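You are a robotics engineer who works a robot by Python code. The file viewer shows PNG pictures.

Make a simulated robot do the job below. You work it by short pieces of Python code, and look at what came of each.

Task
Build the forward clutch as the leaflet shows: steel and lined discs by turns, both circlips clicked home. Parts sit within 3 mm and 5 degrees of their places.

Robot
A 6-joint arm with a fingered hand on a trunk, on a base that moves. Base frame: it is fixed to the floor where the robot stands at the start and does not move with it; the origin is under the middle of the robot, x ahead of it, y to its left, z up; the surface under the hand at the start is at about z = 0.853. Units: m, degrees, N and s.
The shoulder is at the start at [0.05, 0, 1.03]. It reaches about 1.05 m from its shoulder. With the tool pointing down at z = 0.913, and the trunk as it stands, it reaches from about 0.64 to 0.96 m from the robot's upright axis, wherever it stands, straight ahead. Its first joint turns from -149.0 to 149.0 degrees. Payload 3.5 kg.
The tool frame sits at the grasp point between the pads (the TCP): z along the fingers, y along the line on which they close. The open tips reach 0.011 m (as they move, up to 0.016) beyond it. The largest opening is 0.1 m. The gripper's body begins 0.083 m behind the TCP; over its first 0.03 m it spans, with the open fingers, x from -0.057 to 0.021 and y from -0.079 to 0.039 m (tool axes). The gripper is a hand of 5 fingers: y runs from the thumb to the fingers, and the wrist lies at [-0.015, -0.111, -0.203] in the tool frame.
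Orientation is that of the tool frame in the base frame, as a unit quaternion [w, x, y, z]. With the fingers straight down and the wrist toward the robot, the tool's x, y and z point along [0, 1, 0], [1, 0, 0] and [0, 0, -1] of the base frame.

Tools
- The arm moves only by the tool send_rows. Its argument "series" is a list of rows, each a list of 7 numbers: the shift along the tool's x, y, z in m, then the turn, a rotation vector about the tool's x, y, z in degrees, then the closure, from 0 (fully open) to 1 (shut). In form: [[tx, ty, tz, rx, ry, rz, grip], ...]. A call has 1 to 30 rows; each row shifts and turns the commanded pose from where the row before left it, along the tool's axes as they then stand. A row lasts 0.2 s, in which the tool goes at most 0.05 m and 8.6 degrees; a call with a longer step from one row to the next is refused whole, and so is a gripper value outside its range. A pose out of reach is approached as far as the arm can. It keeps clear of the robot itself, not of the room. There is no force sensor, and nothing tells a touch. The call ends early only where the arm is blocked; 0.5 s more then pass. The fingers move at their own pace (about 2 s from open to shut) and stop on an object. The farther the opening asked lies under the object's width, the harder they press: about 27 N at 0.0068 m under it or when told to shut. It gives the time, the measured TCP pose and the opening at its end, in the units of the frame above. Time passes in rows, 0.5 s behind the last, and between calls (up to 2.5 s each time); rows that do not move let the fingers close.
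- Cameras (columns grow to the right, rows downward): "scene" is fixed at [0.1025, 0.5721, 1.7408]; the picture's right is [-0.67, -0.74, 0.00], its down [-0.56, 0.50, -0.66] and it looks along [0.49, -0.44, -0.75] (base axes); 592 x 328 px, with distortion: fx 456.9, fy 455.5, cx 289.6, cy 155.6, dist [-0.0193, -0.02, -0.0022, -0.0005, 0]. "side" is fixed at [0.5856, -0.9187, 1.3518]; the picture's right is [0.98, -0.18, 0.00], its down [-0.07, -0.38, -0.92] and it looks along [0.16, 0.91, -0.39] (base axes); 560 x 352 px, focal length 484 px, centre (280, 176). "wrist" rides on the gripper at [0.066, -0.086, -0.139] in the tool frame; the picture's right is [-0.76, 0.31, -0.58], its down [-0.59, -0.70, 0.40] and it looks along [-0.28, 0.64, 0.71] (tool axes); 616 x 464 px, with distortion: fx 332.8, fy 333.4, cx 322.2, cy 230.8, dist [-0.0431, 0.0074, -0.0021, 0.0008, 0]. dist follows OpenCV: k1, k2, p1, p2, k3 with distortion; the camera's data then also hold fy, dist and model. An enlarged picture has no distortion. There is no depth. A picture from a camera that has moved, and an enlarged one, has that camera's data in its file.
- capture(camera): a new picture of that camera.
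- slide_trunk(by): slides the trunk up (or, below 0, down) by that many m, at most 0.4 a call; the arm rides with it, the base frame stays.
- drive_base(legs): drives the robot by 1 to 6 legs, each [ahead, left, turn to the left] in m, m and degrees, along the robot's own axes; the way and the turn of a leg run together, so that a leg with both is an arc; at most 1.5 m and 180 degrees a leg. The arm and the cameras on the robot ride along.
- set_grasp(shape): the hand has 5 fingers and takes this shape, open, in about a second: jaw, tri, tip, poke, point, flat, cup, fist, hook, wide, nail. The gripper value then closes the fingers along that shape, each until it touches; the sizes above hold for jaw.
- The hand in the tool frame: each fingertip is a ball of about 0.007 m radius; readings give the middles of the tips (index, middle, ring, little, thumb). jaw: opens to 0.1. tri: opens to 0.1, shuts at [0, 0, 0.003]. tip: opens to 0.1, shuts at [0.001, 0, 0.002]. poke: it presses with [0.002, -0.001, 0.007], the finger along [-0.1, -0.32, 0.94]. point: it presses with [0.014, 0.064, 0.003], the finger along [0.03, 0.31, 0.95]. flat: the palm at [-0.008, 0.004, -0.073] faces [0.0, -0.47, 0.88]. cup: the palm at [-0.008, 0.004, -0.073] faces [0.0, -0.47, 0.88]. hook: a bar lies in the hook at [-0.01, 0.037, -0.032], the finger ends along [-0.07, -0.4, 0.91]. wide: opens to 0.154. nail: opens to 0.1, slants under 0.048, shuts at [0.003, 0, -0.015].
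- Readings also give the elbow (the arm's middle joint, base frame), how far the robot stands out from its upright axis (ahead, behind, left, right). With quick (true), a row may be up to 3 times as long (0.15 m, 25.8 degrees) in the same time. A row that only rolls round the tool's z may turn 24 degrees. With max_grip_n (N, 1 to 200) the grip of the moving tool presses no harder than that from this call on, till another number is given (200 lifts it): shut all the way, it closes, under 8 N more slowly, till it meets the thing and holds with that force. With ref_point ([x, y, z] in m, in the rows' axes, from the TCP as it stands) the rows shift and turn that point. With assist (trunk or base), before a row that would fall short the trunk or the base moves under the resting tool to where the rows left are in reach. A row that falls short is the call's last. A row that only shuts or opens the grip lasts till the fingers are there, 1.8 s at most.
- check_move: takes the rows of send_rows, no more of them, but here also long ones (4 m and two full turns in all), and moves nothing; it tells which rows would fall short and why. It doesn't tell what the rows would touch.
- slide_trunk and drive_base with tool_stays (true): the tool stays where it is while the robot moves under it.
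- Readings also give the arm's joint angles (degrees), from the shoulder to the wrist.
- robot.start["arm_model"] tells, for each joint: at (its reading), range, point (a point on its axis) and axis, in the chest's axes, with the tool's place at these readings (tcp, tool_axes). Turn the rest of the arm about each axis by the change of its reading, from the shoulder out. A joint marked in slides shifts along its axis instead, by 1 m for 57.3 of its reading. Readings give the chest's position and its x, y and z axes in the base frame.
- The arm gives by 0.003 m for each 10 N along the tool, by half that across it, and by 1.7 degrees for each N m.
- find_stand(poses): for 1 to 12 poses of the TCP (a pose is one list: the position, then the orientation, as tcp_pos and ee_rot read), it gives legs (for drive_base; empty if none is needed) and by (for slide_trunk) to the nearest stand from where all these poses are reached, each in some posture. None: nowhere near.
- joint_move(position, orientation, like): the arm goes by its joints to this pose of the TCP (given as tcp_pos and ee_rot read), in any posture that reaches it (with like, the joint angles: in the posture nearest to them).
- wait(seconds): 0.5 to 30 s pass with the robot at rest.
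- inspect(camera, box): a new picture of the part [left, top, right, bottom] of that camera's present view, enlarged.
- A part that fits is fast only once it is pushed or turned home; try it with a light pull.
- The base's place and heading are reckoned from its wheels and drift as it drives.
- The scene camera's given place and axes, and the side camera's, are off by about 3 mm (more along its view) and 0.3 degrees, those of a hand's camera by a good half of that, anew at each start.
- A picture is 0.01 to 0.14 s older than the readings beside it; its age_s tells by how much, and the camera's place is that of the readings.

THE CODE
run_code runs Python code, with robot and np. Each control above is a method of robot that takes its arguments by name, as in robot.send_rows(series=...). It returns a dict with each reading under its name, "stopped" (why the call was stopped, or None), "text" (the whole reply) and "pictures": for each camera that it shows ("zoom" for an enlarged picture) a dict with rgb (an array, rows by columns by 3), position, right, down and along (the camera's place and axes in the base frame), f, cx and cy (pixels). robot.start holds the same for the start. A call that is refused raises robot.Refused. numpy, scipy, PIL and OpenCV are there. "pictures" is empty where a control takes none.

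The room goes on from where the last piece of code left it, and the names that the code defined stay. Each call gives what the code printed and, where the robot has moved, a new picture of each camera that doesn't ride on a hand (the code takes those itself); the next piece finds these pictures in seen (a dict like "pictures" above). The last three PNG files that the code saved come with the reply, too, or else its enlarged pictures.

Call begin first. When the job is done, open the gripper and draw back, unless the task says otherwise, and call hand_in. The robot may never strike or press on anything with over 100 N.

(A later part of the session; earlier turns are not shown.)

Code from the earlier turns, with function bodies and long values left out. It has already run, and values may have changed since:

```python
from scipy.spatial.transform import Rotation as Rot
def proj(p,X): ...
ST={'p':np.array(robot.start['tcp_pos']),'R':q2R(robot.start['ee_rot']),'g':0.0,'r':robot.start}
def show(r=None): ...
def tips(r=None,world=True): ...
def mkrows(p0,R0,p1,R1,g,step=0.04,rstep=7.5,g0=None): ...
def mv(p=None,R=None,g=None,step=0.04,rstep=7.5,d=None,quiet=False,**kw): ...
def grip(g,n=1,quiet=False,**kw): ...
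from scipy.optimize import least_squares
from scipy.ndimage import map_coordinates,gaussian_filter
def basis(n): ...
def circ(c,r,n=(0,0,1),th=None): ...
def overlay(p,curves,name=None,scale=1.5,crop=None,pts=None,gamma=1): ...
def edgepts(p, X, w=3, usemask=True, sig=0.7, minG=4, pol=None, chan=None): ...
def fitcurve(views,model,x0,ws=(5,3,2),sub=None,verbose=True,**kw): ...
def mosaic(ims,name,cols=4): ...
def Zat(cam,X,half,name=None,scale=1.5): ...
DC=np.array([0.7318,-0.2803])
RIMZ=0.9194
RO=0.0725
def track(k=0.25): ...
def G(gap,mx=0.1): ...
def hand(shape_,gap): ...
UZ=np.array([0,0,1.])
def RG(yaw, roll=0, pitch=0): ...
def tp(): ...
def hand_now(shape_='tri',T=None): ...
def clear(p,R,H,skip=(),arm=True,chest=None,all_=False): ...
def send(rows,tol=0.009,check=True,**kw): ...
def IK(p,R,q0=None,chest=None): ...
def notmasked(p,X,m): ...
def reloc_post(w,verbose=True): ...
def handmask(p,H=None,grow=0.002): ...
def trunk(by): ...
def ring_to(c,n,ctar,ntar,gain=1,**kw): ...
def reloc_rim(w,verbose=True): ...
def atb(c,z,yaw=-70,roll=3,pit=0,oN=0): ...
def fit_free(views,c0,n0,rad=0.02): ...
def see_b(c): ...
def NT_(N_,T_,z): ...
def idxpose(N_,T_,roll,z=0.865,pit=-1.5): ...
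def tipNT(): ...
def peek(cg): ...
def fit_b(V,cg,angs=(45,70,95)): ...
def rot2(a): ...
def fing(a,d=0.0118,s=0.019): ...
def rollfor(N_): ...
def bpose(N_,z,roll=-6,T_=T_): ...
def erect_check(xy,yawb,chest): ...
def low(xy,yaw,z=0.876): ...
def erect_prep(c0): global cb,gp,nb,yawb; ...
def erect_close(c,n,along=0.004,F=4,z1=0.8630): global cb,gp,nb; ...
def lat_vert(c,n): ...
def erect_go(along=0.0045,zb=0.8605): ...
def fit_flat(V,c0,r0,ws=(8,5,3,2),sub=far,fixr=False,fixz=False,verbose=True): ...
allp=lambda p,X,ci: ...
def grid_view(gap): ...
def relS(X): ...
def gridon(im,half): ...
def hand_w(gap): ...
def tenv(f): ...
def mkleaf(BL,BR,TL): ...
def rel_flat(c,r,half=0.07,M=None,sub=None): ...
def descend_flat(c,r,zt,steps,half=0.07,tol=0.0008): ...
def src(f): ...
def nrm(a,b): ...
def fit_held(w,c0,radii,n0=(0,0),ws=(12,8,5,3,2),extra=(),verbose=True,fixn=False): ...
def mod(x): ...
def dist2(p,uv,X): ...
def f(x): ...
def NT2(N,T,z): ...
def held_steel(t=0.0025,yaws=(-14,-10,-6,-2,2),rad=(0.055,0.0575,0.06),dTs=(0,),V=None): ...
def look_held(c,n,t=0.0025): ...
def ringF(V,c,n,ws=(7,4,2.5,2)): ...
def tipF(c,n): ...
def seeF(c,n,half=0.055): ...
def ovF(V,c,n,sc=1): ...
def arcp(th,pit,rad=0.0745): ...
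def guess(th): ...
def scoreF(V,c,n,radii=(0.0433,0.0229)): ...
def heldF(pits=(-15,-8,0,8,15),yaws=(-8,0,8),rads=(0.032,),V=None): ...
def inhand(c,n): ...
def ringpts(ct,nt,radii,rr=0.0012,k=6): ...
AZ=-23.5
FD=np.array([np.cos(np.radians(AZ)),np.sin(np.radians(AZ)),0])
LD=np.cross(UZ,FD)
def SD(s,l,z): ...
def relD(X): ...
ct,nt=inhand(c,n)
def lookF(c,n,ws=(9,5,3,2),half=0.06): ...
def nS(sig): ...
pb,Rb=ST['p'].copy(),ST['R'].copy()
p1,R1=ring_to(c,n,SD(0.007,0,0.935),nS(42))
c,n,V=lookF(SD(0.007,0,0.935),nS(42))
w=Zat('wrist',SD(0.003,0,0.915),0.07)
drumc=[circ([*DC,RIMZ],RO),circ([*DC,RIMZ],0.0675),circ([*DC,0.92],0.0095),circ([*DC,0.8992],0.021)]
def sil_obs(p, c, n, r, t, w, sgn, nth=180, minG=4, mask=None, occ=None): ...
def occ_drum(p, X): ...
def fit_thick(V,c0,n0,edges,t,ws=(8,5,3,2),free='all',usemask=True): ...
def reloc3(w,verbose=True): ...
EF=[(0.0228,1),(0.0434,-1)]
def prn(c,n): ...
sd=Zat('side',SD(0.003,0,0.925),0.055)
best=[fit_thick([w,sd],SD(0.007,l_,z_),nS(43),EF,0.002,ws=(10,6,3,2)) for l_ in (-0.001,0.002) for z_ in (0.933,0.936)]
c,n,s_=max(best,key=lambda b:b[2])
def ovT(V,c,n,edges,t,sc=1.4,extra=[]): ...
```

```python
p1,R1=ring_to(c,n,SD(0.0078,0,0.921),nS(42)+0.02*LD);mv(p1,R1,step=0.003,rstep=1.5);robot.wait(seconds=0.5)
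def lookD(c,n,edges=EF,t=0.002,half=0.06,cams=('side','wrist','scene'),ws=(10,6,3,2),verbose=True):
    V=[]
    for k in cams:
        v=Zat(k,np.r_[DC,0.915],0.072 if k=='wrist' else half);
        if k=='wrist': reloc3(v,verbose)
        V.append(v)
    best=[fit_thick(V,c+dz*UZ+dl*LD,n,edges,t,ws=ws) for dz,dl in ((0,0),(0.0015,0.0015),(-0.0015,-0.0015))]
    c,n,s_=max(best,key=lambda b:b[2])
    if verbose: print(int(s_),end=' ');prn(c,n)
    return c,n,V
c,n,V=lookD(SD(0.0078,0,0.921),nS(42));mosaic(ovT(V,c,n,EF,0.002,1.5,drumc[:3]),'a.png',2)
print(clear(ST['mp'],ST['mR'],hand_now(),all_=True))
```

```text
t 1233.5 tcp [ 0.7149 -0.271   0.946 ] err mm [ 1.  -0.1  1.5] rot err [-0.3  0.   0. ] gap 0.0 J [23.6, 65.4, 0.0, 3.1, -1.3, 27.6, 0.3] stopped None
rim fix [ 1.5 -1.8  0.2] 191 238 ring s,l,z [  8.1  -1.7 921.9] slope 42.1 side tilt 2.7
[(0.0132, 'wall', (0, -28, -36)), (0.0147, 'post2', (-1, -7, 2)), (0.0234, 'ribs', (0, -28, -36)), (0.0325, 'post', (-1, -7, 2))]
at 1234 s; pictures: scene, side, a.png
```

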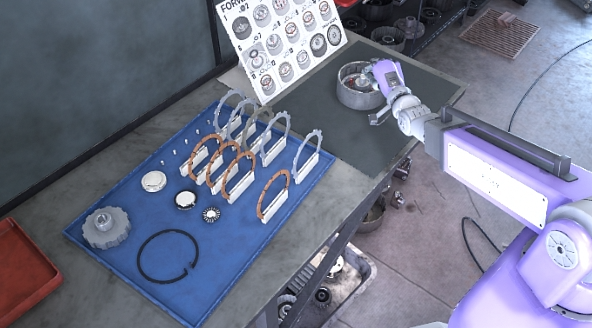

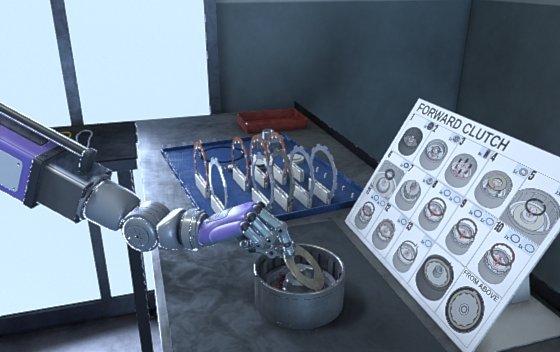

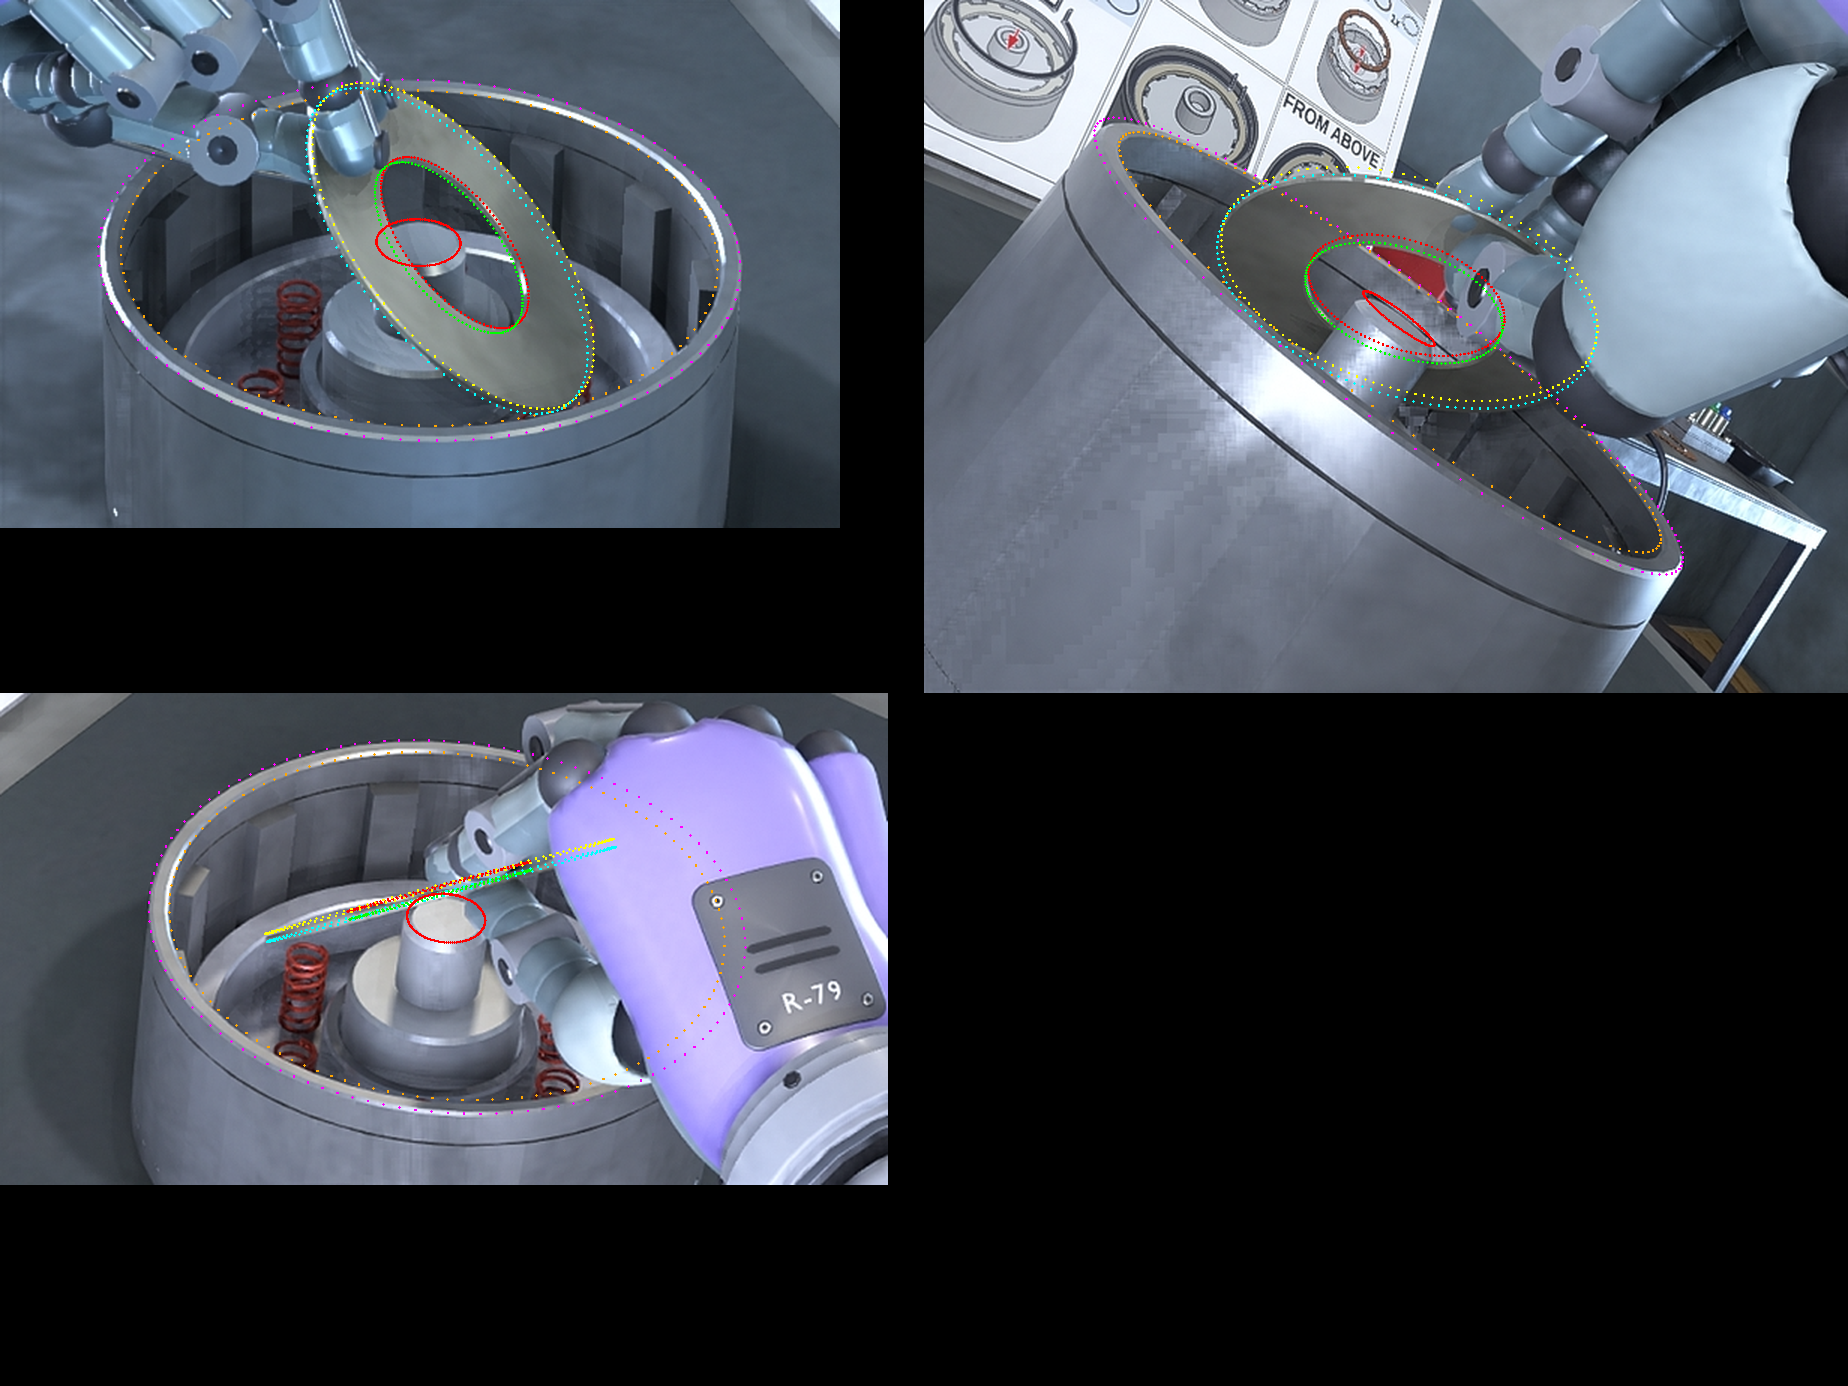

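```python
mv(d=[0,0,-0.0065]+0.001*LD-0.0005*FD,step=0.002,quiet=True);robot.wait(seconds=0.5)
c,n,V=lookD(c+[0,0,-0.0065],n);mosaic(ovT(V,c,n,EF,0.002,1.5),'a.png',2);print(relD(tips()[[0,1,4]]))
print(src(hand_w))
def thumbpose(s,z,pit,gap,az=None):
    R=RG(AZ if az is None else az,0,pit);return SD(s,0,z)-R@np.array([0,-(gap/2+0.0072),0.003]),R
for sig in (36,30,24,18,14):
    a=np.radians(sig);s_=0.036-0.075*np.cos(a)-0.008*np.sin(a);z_=0.888+0.075*np.sin(a)-0.008*np.cos(a);out=[]
    for pit in (48,35,25,15,5):
        for gp in (0.016,0.04,0.07):
            p,R=thumbpose(s_,z_,pit,gp);cl=clear(p,R,hand('tri',gp) if gp<0.03 else hand_w(gp),arm=False)
            if cl[0]>0.001: out.append((pit,gp,cl[0],cl[1]))
    print(sig,round(s_,4),round(z_,4),out)
```

```text
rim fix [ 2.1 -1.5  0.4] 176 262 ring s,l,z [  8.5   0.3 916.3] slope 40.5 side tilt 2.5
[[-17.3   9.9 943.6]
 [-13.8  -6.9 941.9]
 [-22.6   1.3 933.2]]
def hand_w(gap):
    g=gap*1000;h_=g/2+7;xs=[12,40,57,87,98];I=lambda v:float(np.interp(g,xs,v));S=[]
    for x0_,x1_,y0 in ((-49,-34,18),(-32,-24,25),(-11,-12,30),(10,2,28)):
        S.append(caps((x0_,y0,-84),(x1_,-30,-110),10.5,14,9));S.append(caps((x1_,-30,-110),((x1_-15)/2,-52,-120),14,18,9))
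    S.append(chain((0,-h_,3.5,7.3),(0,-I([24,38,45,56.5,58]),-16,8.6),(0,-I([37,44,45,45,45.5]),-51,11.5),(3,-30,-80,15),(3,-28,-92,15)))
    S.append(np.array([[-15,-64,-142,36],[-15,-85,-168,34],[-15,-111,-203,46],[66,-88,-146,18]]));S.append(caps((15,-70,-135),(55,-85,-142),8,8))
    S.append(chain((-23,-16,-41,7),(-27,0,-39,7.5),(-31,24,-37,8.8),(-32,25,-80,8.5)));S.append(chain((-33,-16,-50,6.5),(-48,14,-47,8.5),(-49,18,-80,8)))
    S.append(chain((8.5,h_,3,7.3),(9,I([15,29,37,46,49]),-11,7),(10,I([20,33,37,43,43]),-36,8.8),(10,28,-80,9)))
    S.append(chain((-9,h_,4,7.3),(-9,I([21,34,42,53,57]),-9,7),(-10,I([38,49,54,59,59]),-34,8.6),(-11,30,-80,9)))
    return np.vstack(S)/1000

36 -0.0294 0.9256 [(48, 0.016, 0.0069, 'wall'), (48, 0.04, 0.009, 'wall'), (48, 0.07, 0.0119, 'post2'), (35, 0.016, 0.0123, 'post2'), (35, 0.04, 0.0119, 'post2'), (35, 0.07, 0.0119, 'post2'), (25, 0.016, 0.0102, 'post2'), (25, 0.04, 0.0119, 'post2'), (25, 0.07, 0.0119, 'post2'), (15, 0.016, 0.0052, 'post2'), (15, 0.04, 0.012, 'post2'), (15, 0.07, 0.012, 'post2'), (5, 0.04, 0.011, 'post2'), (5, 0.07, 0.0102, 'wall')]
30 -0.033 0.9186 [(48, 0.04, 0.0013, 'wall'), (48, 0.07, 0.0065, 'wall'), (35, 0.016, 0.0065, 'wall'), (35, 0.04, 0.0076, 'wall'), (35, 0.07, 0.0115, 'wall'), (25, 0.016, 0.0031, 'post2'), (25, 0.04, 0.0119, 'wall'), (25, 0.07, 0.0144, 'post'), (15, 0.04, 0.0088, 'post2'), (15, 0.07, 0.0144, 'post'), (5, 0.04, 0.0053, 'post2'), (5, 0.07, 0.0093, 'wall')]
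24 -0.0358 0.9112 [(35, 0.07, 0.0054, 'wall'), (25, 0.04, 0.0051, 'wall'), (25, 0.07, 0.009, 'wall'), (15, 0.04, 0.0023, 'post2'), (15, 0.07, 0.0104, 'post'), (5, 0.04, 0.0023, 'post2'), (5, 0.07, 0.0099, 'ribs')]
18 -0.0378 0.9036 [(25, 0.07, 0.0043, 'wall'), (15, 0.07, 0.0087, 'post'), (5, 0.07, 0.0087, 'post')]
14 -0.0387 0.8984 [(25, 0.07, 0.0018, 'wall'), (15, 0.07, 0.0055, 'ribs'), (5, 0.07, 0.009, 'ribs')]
at 1236 s; pictures: scene, side, a.png
```

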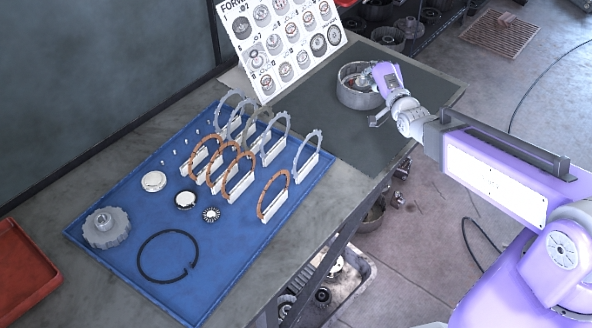

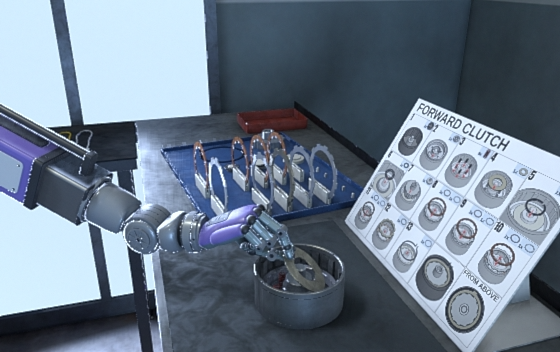

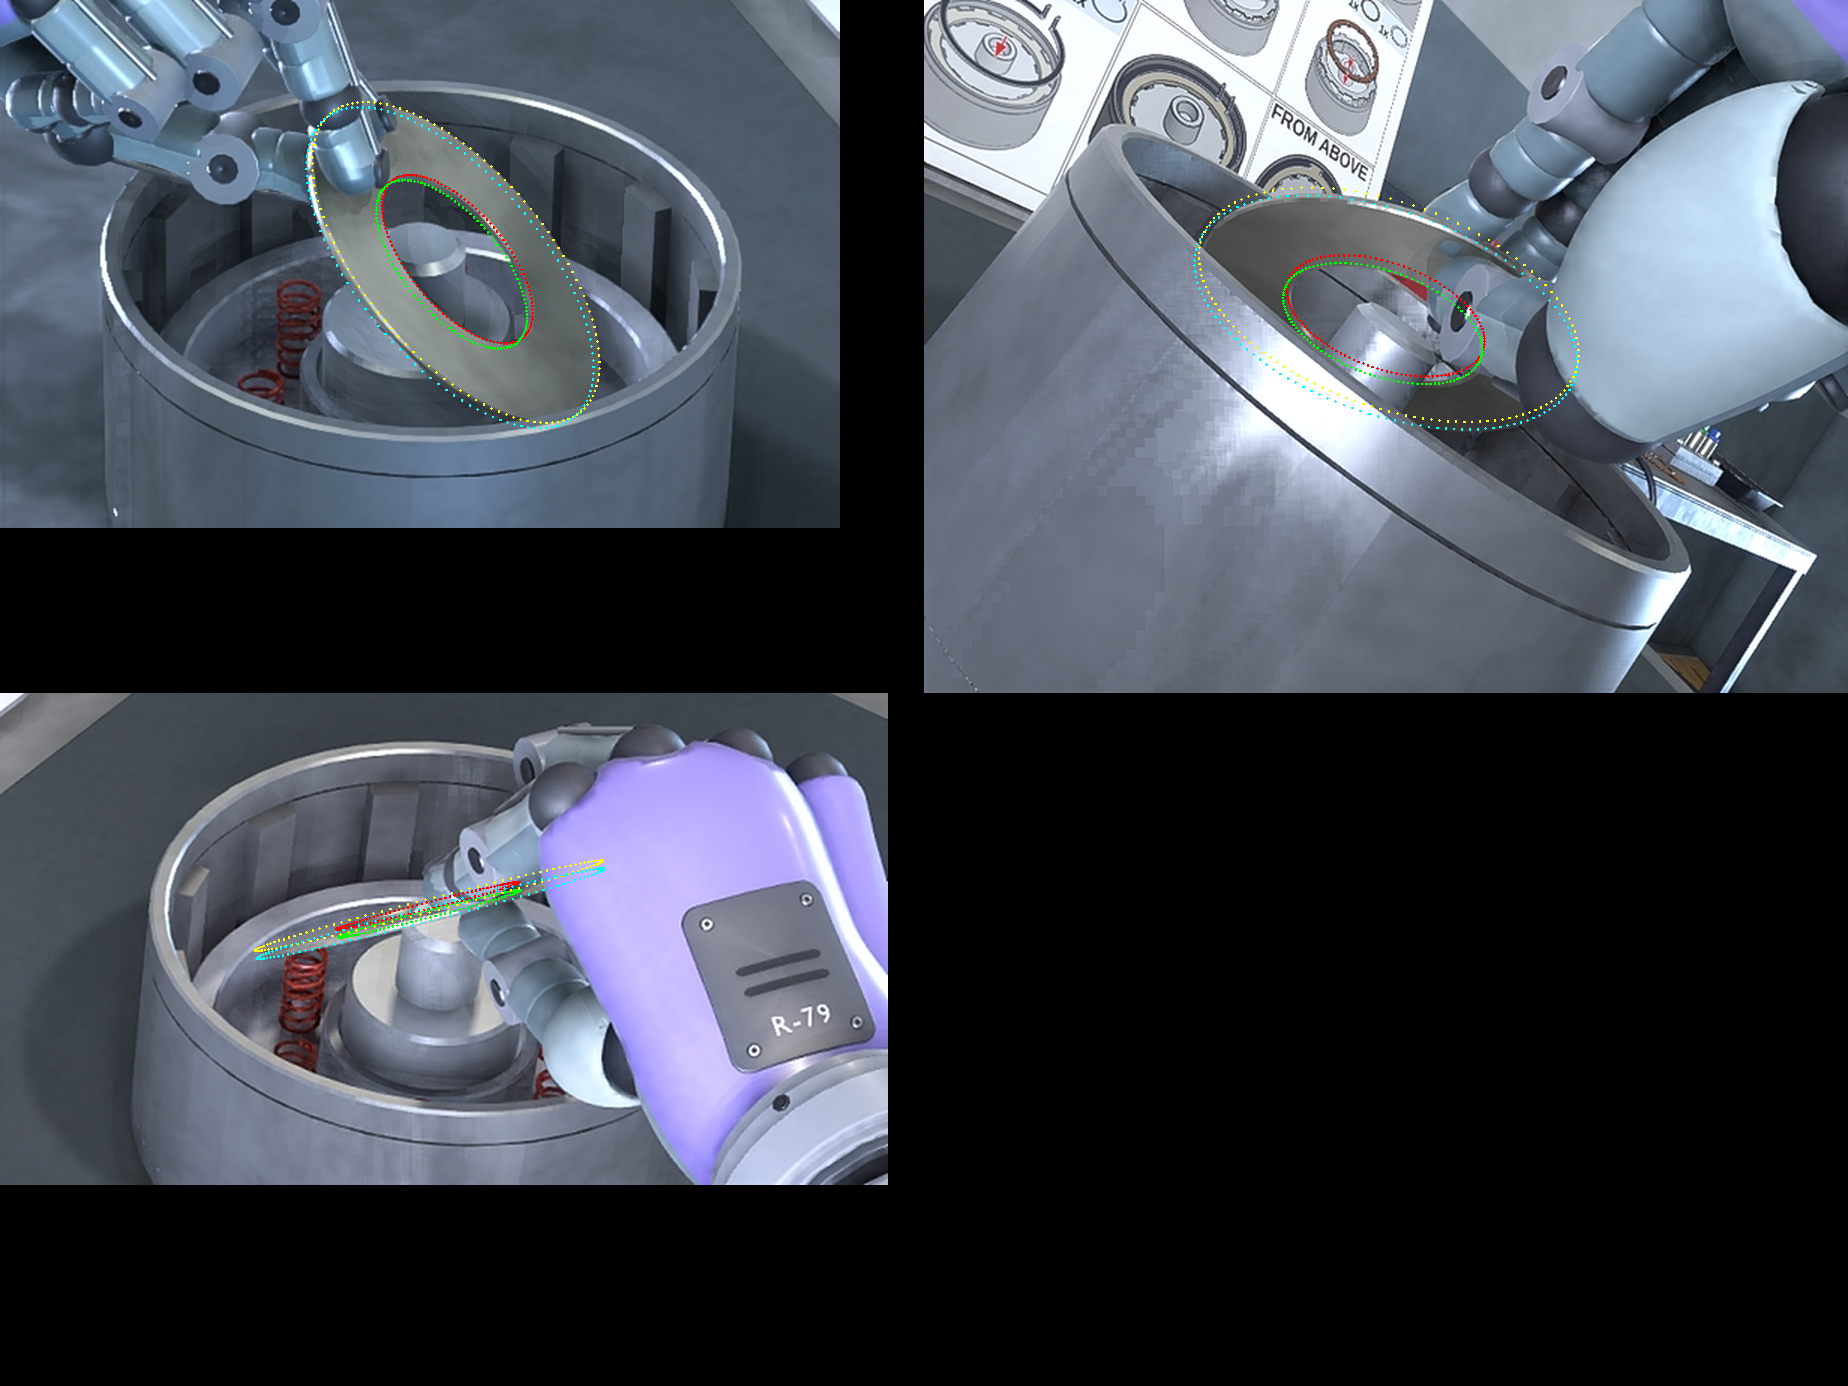

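```python
T=tips()[[0,1,4]];m=(T[0]+T[1])/4+T[2]/2
u=-np.cos(np.radians(40.5))*FD+np.sin(np.radians(40.5))*UZ;rho=(m-c)@u;print(rho,relD(m),relD(c+rho*u))
mv(d=-0.002*FD,step=0.001,quiet=True);cur=c-0.002*FD+rho*u
for sig,dp in ((36,3),(32,3.5)):
    a=np.radians(sig);cc=SD(0.0235-0.0228*np.cos(a),0,0.888+0.039*np.sin(a)+0.001);tar=cc+rho*(-np.cos(a)*FD+np.sin(a)*UZ)
    Q=Rot.from_rotvec(LD*np.radians(dp)).as_matrix();mm=ST['p']+ST['R']@np.array([0,-0.001,0.002])
    mv(mm+(tar-cur)+Q@(ST['p']-mm),Q@ST['R'],step=0.002,rstep=1,quiet=True);cur=tar;robot.wait(seconds=0.5)
    c,n,V=lookD(cc,nS(sig));print(clear(ST['mp'],ST['mR'],hand_now(),all_=True)[:2],relD(tips()[4]))
mosaic(ovT(V,c,n,EF,0.002,1.5),'a.png',2);print(np.degrees(np.arcsin(ST['R'][:,2]@FD)))
```

```text
0.035038907916904206 [-19.    1.4 938. ] [-18.1   0.3 939. ]
rim fix [ 0.6 -0.9  0.2] 161 242 ring s,l,z [  5.3  -1.2 912.4] slope 33.1 side tilt 1.9
[(0.0017, 'wall', (0, -26, -29)), (0.0118, 'ribs', (0, -26, -29))] [-29.    1.5 925.5]
rim fix [ 1.6 -1.3  0.3] 155 251 ring s,l,z [  4.1  -0.3 910. ] slope 29.6 side tilt 1.1
[(-0.0015, 'wall', (0, -26, -29)), (0.0081, 'ribs', (0, -22, -23))] [-31.9   0.9 920.6]
49.35154892487446
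at 1240 s; pictures: scene, side, a.png
```

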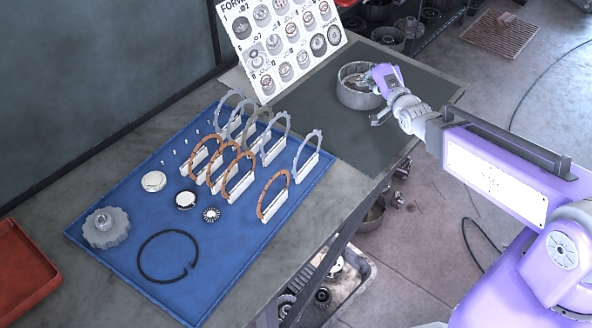

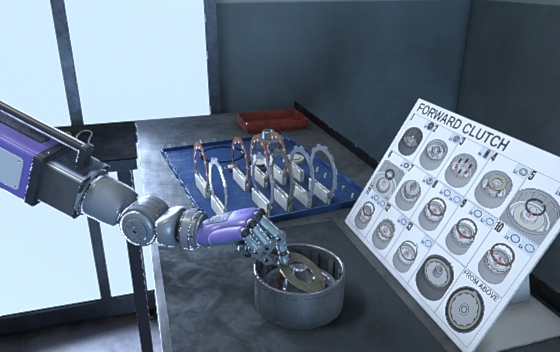

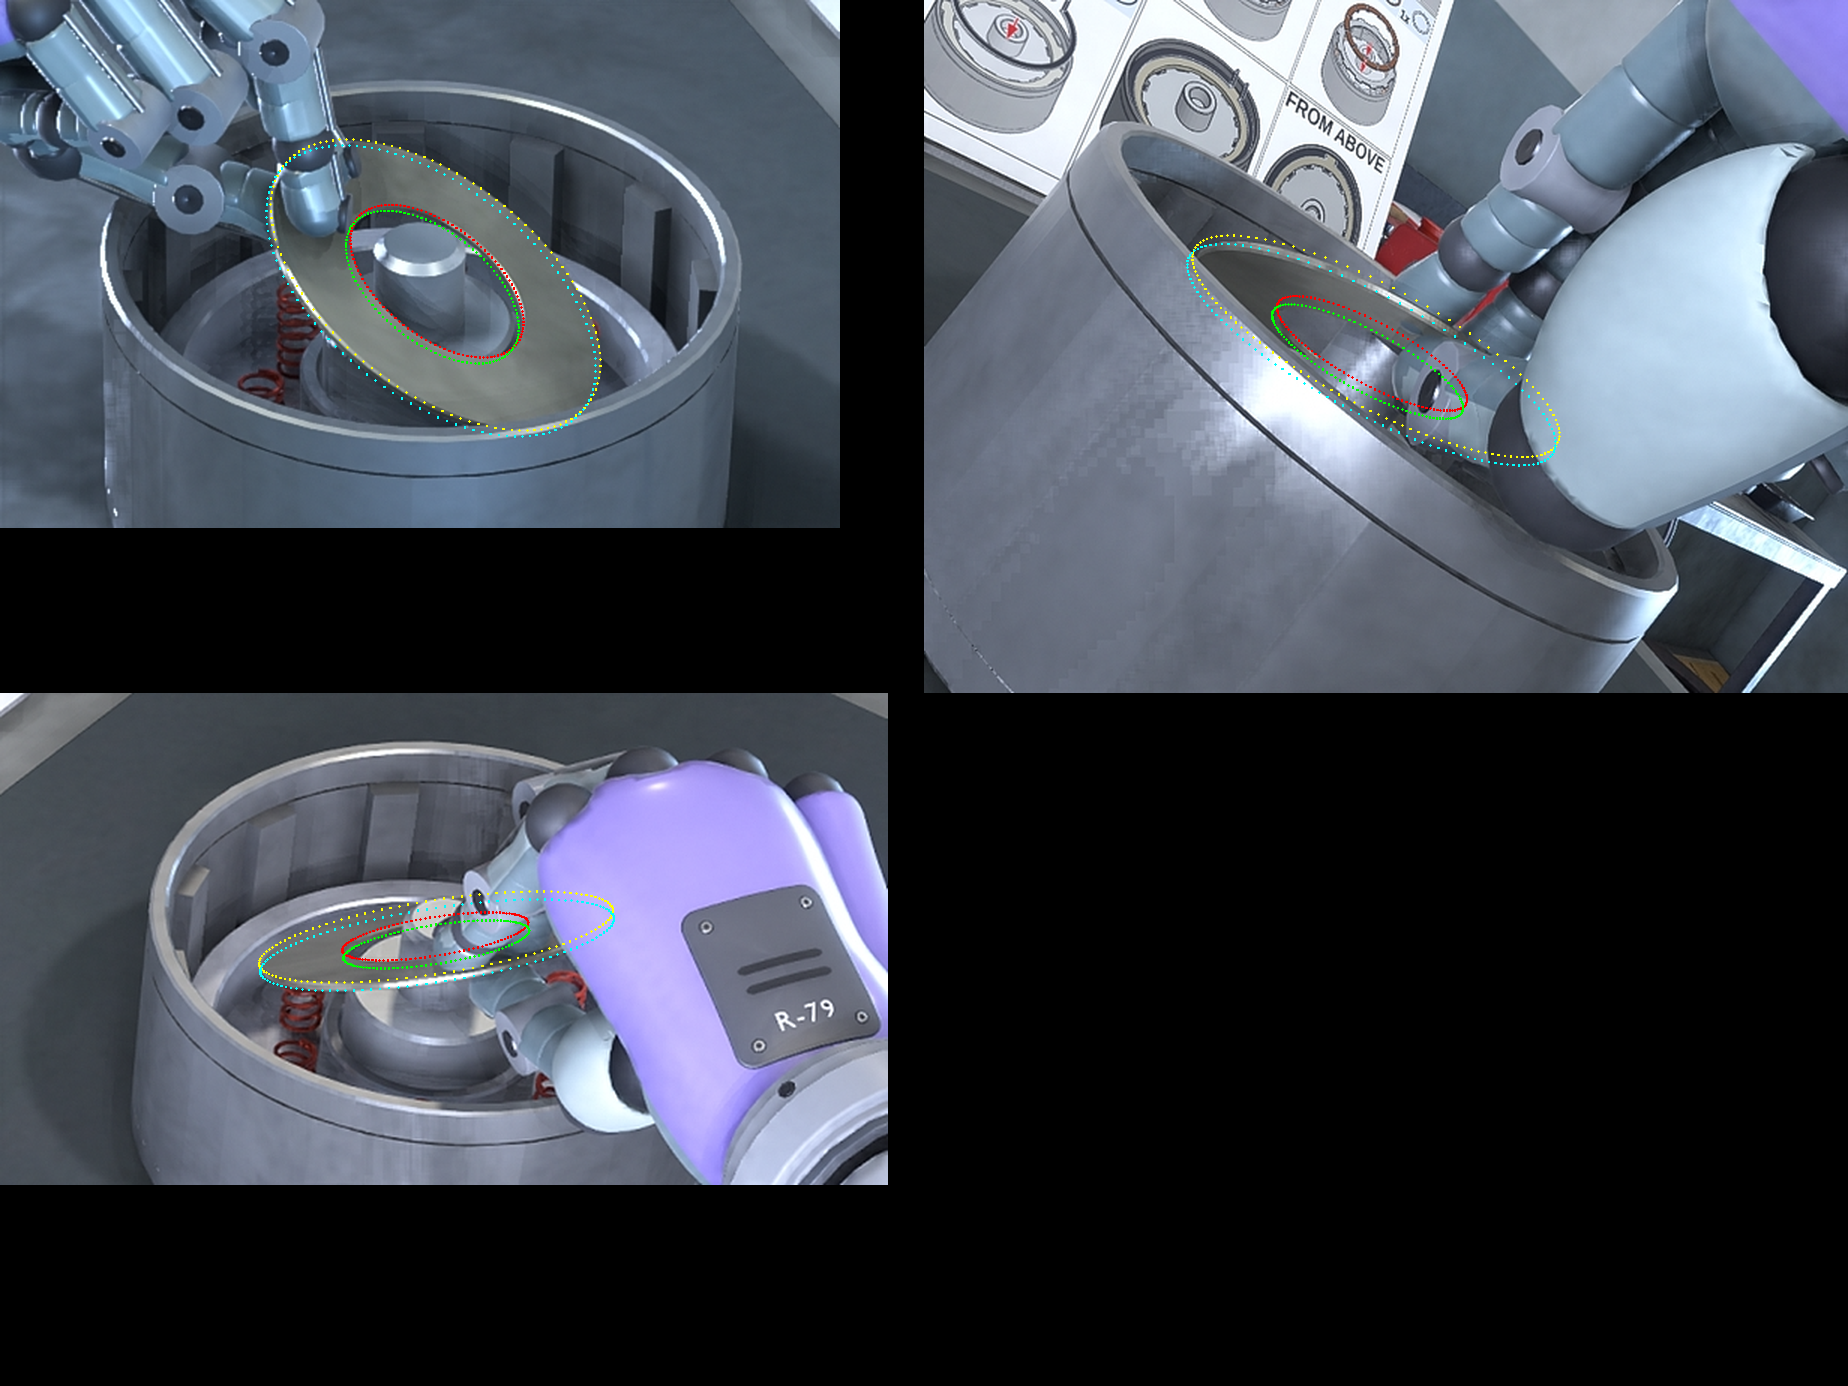

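```python
def thumb_y(gap): return np.array([0,-(gap/2+0.0072),0.003])
def thumbmove(keys,start,n=6,az=AZ,**kw):
    # keys: list of (thumb xyz commanded, pitch, gap); rows keep the thumb tip on straight lines
    X0,p0_,g0=start
    for X1,p1_,g1 in keys:
        rows=[];pc,Rc=ST['p'].copy(),ST['R'].copy()
        k=max(n,1)
        if g1!=g0: k=max(1,min(k,int(abs(g1-g0)/0.0032)))
        for t in np.linspace(0,1,k+1)[1:]:
            gp=g0+(g1-g0)*t;R=RG(az,0,p0_+(p1_-p0_)*t);p=X0+(X1-X0)*t-R@thumb_y(gp)
            rows+=mkrows(pc,Rc,p,R,G(gp),0.04,8);pc,Rc=p,R
        send(rows,**kw);X0,p0_,g0=X1,p1_,g1
    return X0,p0_,g0
Xt=ST['p']+ST['R']@thumb_y(0);print(relD(Xt))
S_=thumbmove([(Xt+[0,0,0.001],38,0.0)],(Xt,49.35,0.0));show()
c,n,V=lookD(c,n)
S_=thumbmove([(Xt+[0,0,0.001],33,0.02)],S_,max_grip_n=200);show();tp()
c,n,V=lookD(c,n);print(clear(ST['mp'],ST['mR'],hand_now(),all_=True)[:2],relD(tips()[4]))
mosaic(ovT(V,c,n,EF,0.002,1.5),'a.png',2)
```

```text
[-30.2   2.1 919.9]
t 1241.3 tcp [ 0.7063 -0.2675  0.9285] err mm [-2.1  0.4  0.8] rot err [-0.1  0.2  0.1] gap 0.0 J [23.4, 71.2, 0.0, 2.6, 1.3, 3.8, -1.4] stopped None
rim fix [ 2.9 -2.3  0.7] 154 280 ring s,l,z [  3.3  -0.2 910.2] slope 29.4 side tilt 1.8
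t 1243.0 tcp [ 0.7174 -0.2705  0.9349] err mm [0.7 1.  2.2] rot err [-0.1 -0.   0.3] gap 0.0191 J [23.3, 74.1, 0.0, 3.2, -0.2, -4.0, 0.2] stopped None
1243.0 gap 0.0191 idx [ 9.1 16.5  3.7] thumb [ -1.7 -18.3   2.6] mid [-8.2 17.2  2.2]
rim fix [ 0.8 -0.9 -0.3] 186 184 ring s,l,z [  2.4   0.2 914.2] slope 28.0 side tilt 0.8
[(0.012, 'wall', (0, -31, -23)), (0.0134, 'post2', (-2, -18, 3))] [-31.    1.4 922.7]
at 1243 s; pictures: scene, side, a.png
```

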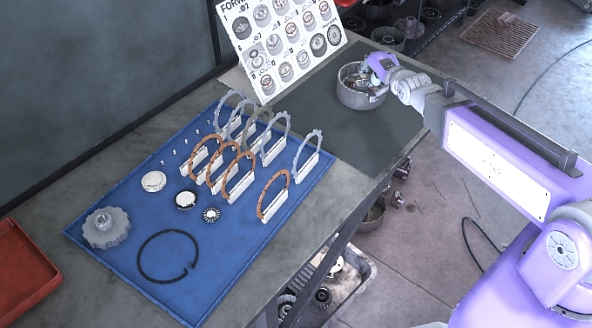

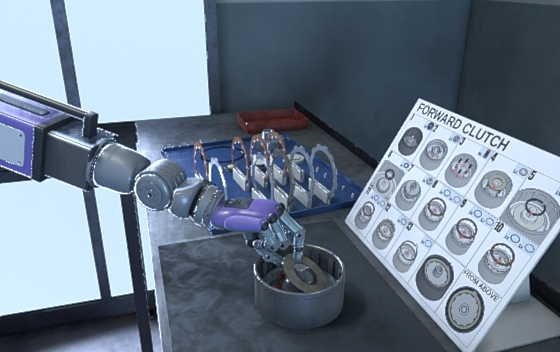

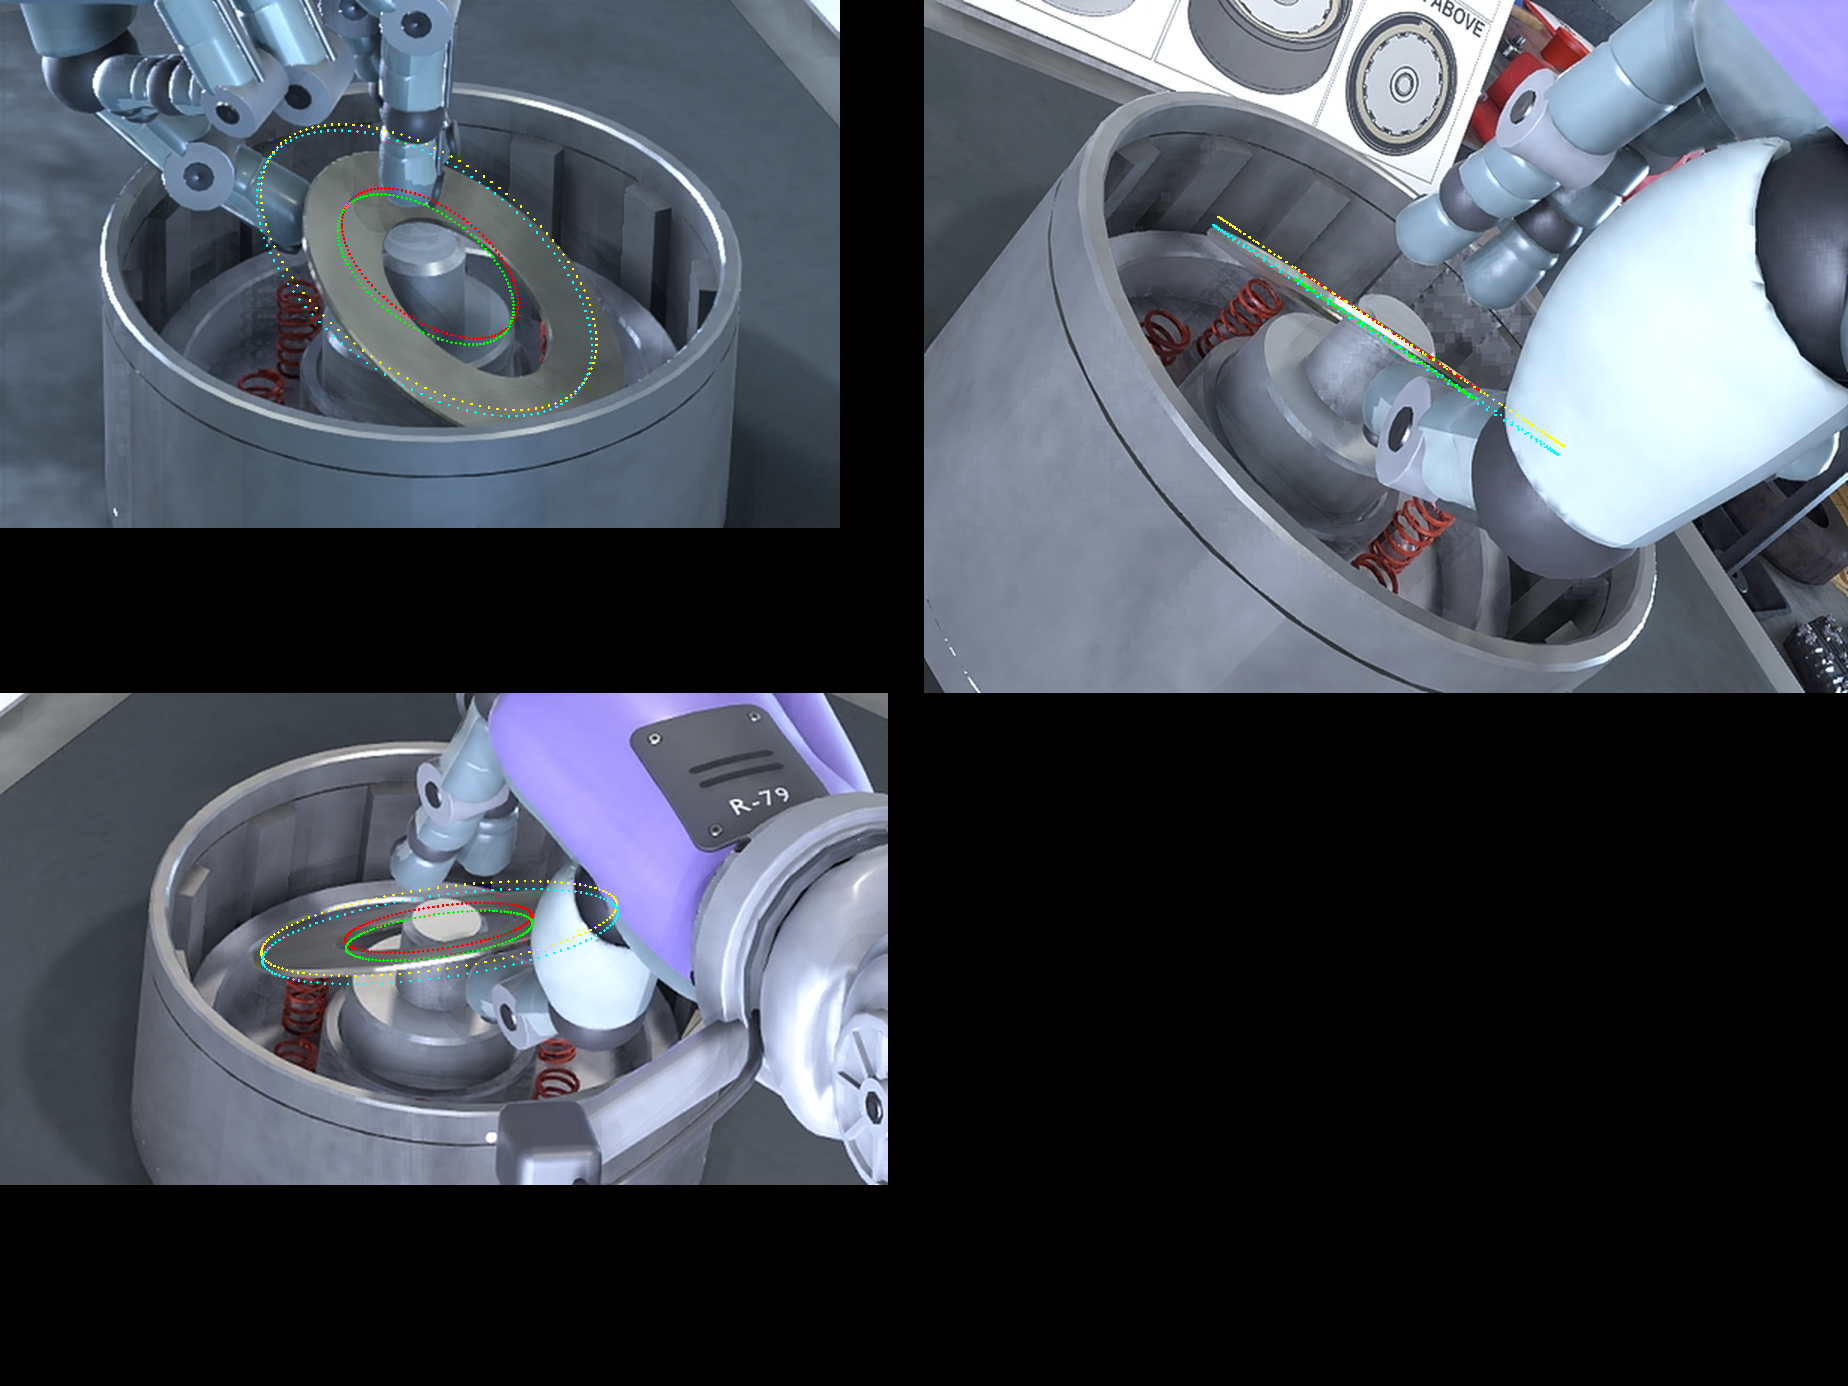

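```python
def multi(V,starts,edges=EF,t=0.002,ws=(9,5,3,2)):
    b=[fit_thick(V,c_,n_,edges,t,ws=ws) for c_,n_ in starts];b.sort(key=lambda x:-x[2]);print([int(x[2]) for x in b[:4]],end=' ');prn(*b[0][:2]);return b[0][0],b[0][1]
c,n=multi(V,[(SD(s_,0,z_),nS(sg)) for s_ in (0.008,0.011) for z_ in (0.906,0.909) for sg in (28,33)])
mosaic(ovT(V,c,n,EF,0.002,1.5),'a.png',2);u=-(FD-n*(FD@n));u/=np.linalg.norm(u)
print('near inner',relD(c+0.0228*u),'near outer',relD(c+0.0434*u),'far outer',relD(c-0.0434*u),'thumb',relD(tips()[4]))
```

```text
[332, 328, 323, 263] ring s,l,z [ 11.   -0.7 907.1] slope 32.1 side tilt 0.6
near inner [ -8.3  -0.5 919.2] near outer [-25.8  -0.4 930.1] far outer [ 47.7  -1.  884. ] thumb [-31.    1.4 922.7]
at 1243 s; pictures: a.png
```

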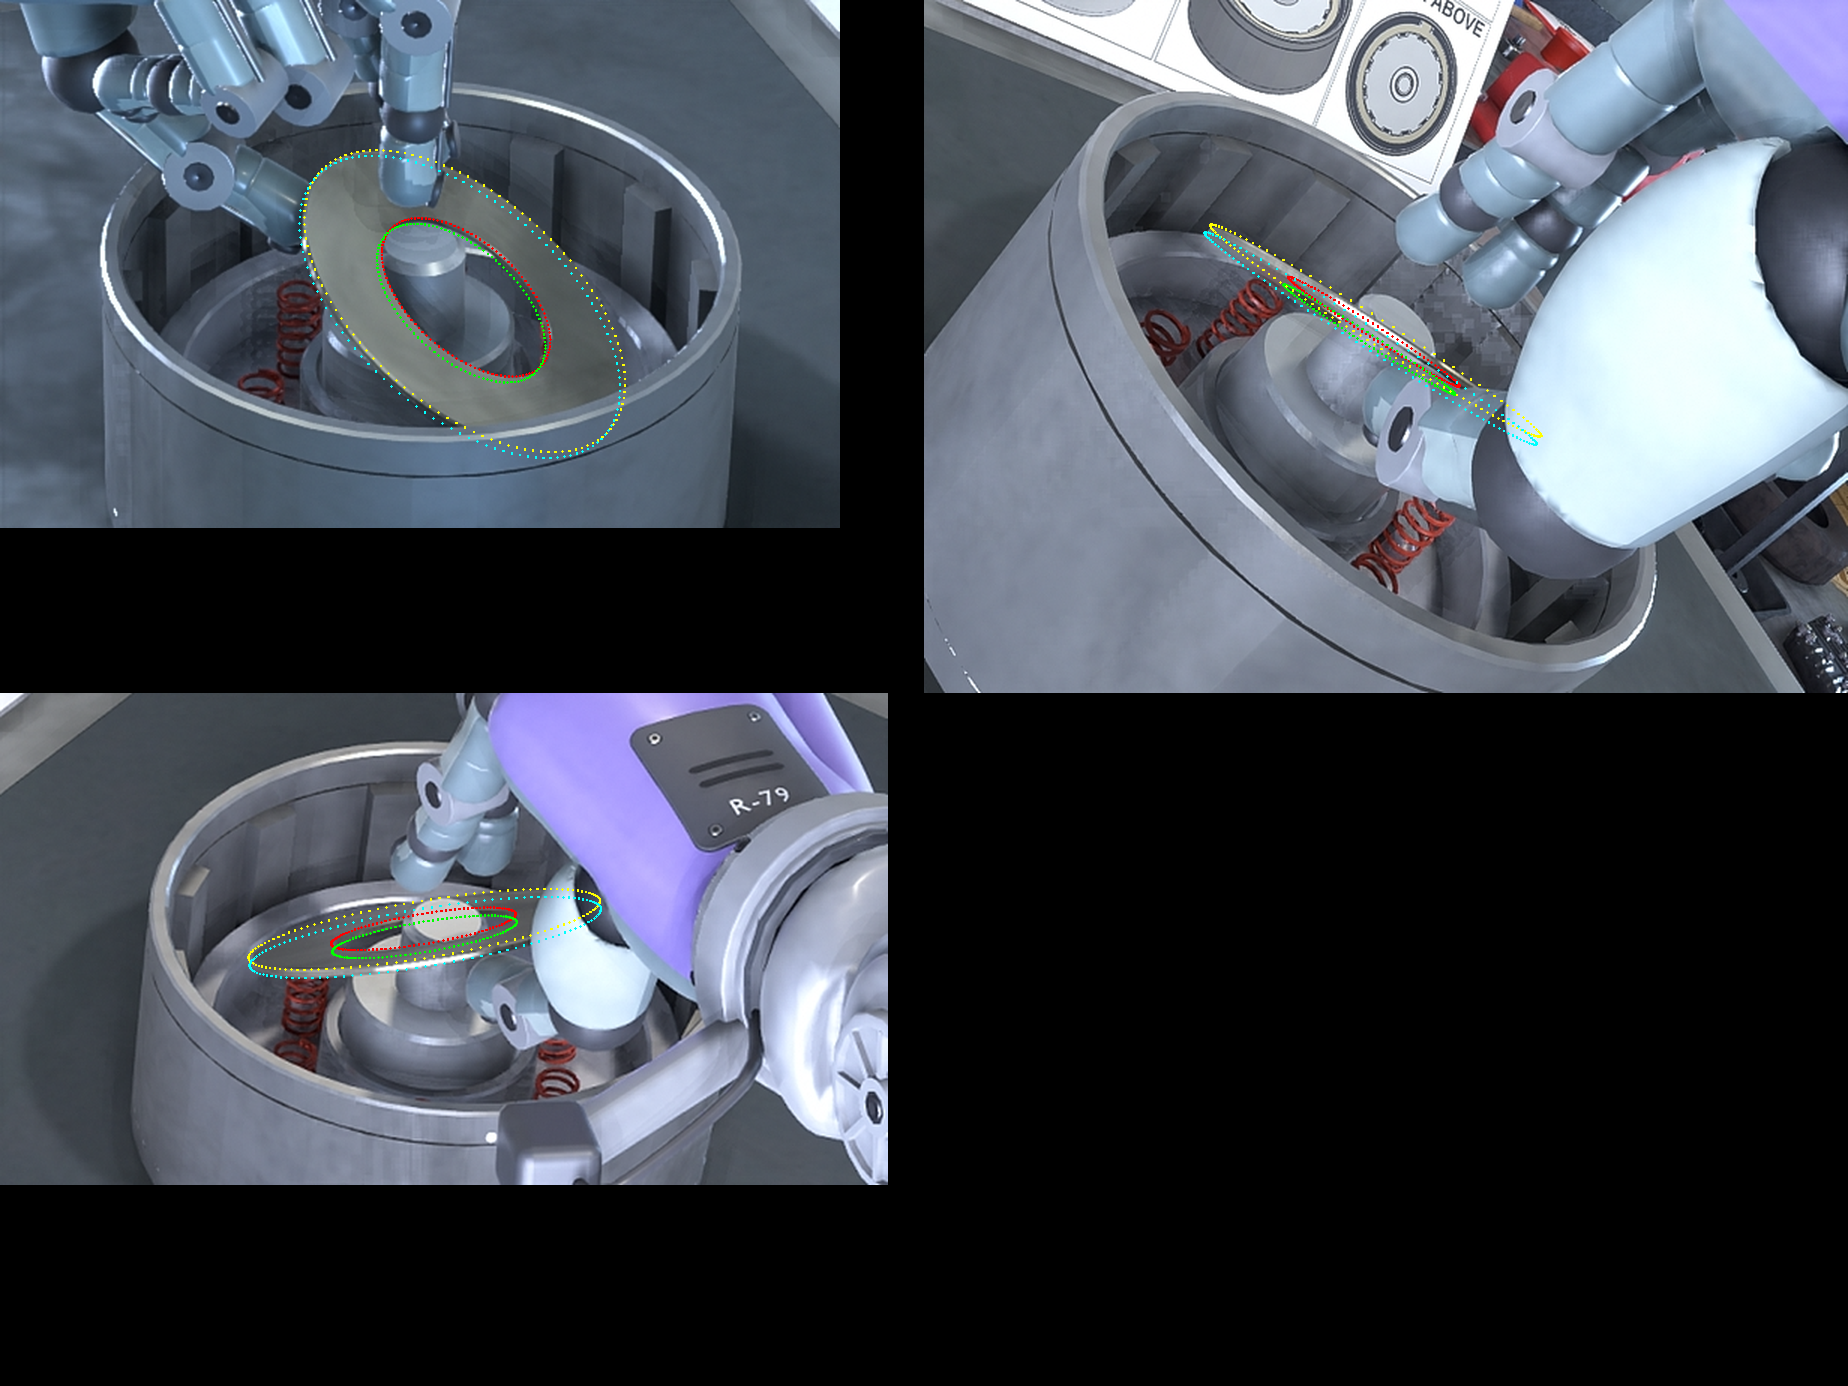

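```python
T=tips()[[0,1,4]];m=(T[0]+T[1])/4+T[2]/2;tar=c+0.0345*u;print(relD(m),relD(tar))
mv(d=tar-m,step=0.002,quiet=True);print(clear(ST['mp'],ST['mR'],hand_now(),all_=True)[:2])
for i in range(3): grip(1,1,max_grip_n=8,quiet=True)
tp();c,n,V=lookD(c,n);inhand(c,n)
mv(d=0.0015*n,step=0.001,quiet=True);mv(d=0.0075*u,step=0.0015,quiet=True);robot.wait(seconds=0.5)
c,n,V=lookD(c+0.0075*u+0.0008*n,n);c,n=multi(V,[(c+k*u,n) for k in (-0.003,0,0.003)]);inhand(c,n)
mosaic(ovT(V,c,n,EF,0.002,1.5),'a.png',2)
```

```text
[-16.2   2.6 932.2] [-18.2  -0.5 925.4]
[(0.0047, 'wall', (0, -32, -23)), (0.0082, 'post2', (9, 17, 4))]
1248.6 gap 0.0067 idx [8.4 3.4 0.7] thumb [  0.5 -13.3   1. ] mid [-7.9  0.7  3.6]
rim fix [ 2.5 -0.8 -0.2] 186 214 ring s,l,z [  9.6   2.9 904.2] slope 28.6 side tilt -6.5
c [ 0.7418 -0.2815  0.9042] in tool [ 5.5 12.  37.4] n [-0.116  0.875 -0.469] tips r [36.7 37.3 44.4] off [ 9.4  7.6 -4.4] slope 29.2
rim fix [ 2.7 -1.  -0. ] 184 208 ring s,l,z [  5.8   1.8 908. ] slope 29.5 side tilt -9.7
[206, 204, 201] ring s,l,z [  5.7   1.9 908. ] slope 29.3 side tilt -9.6
c [ 0.7378 -0.2809  0.908 ] in tool [ 3.5 11.5 38.4] n [-0.17   0.874 -0.455] tips r [37.8 38.3 44.8] off [ 9.2  8.8 -4.1] slope 30.7
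at 1252 s; pictures: scene, side, a.png
```

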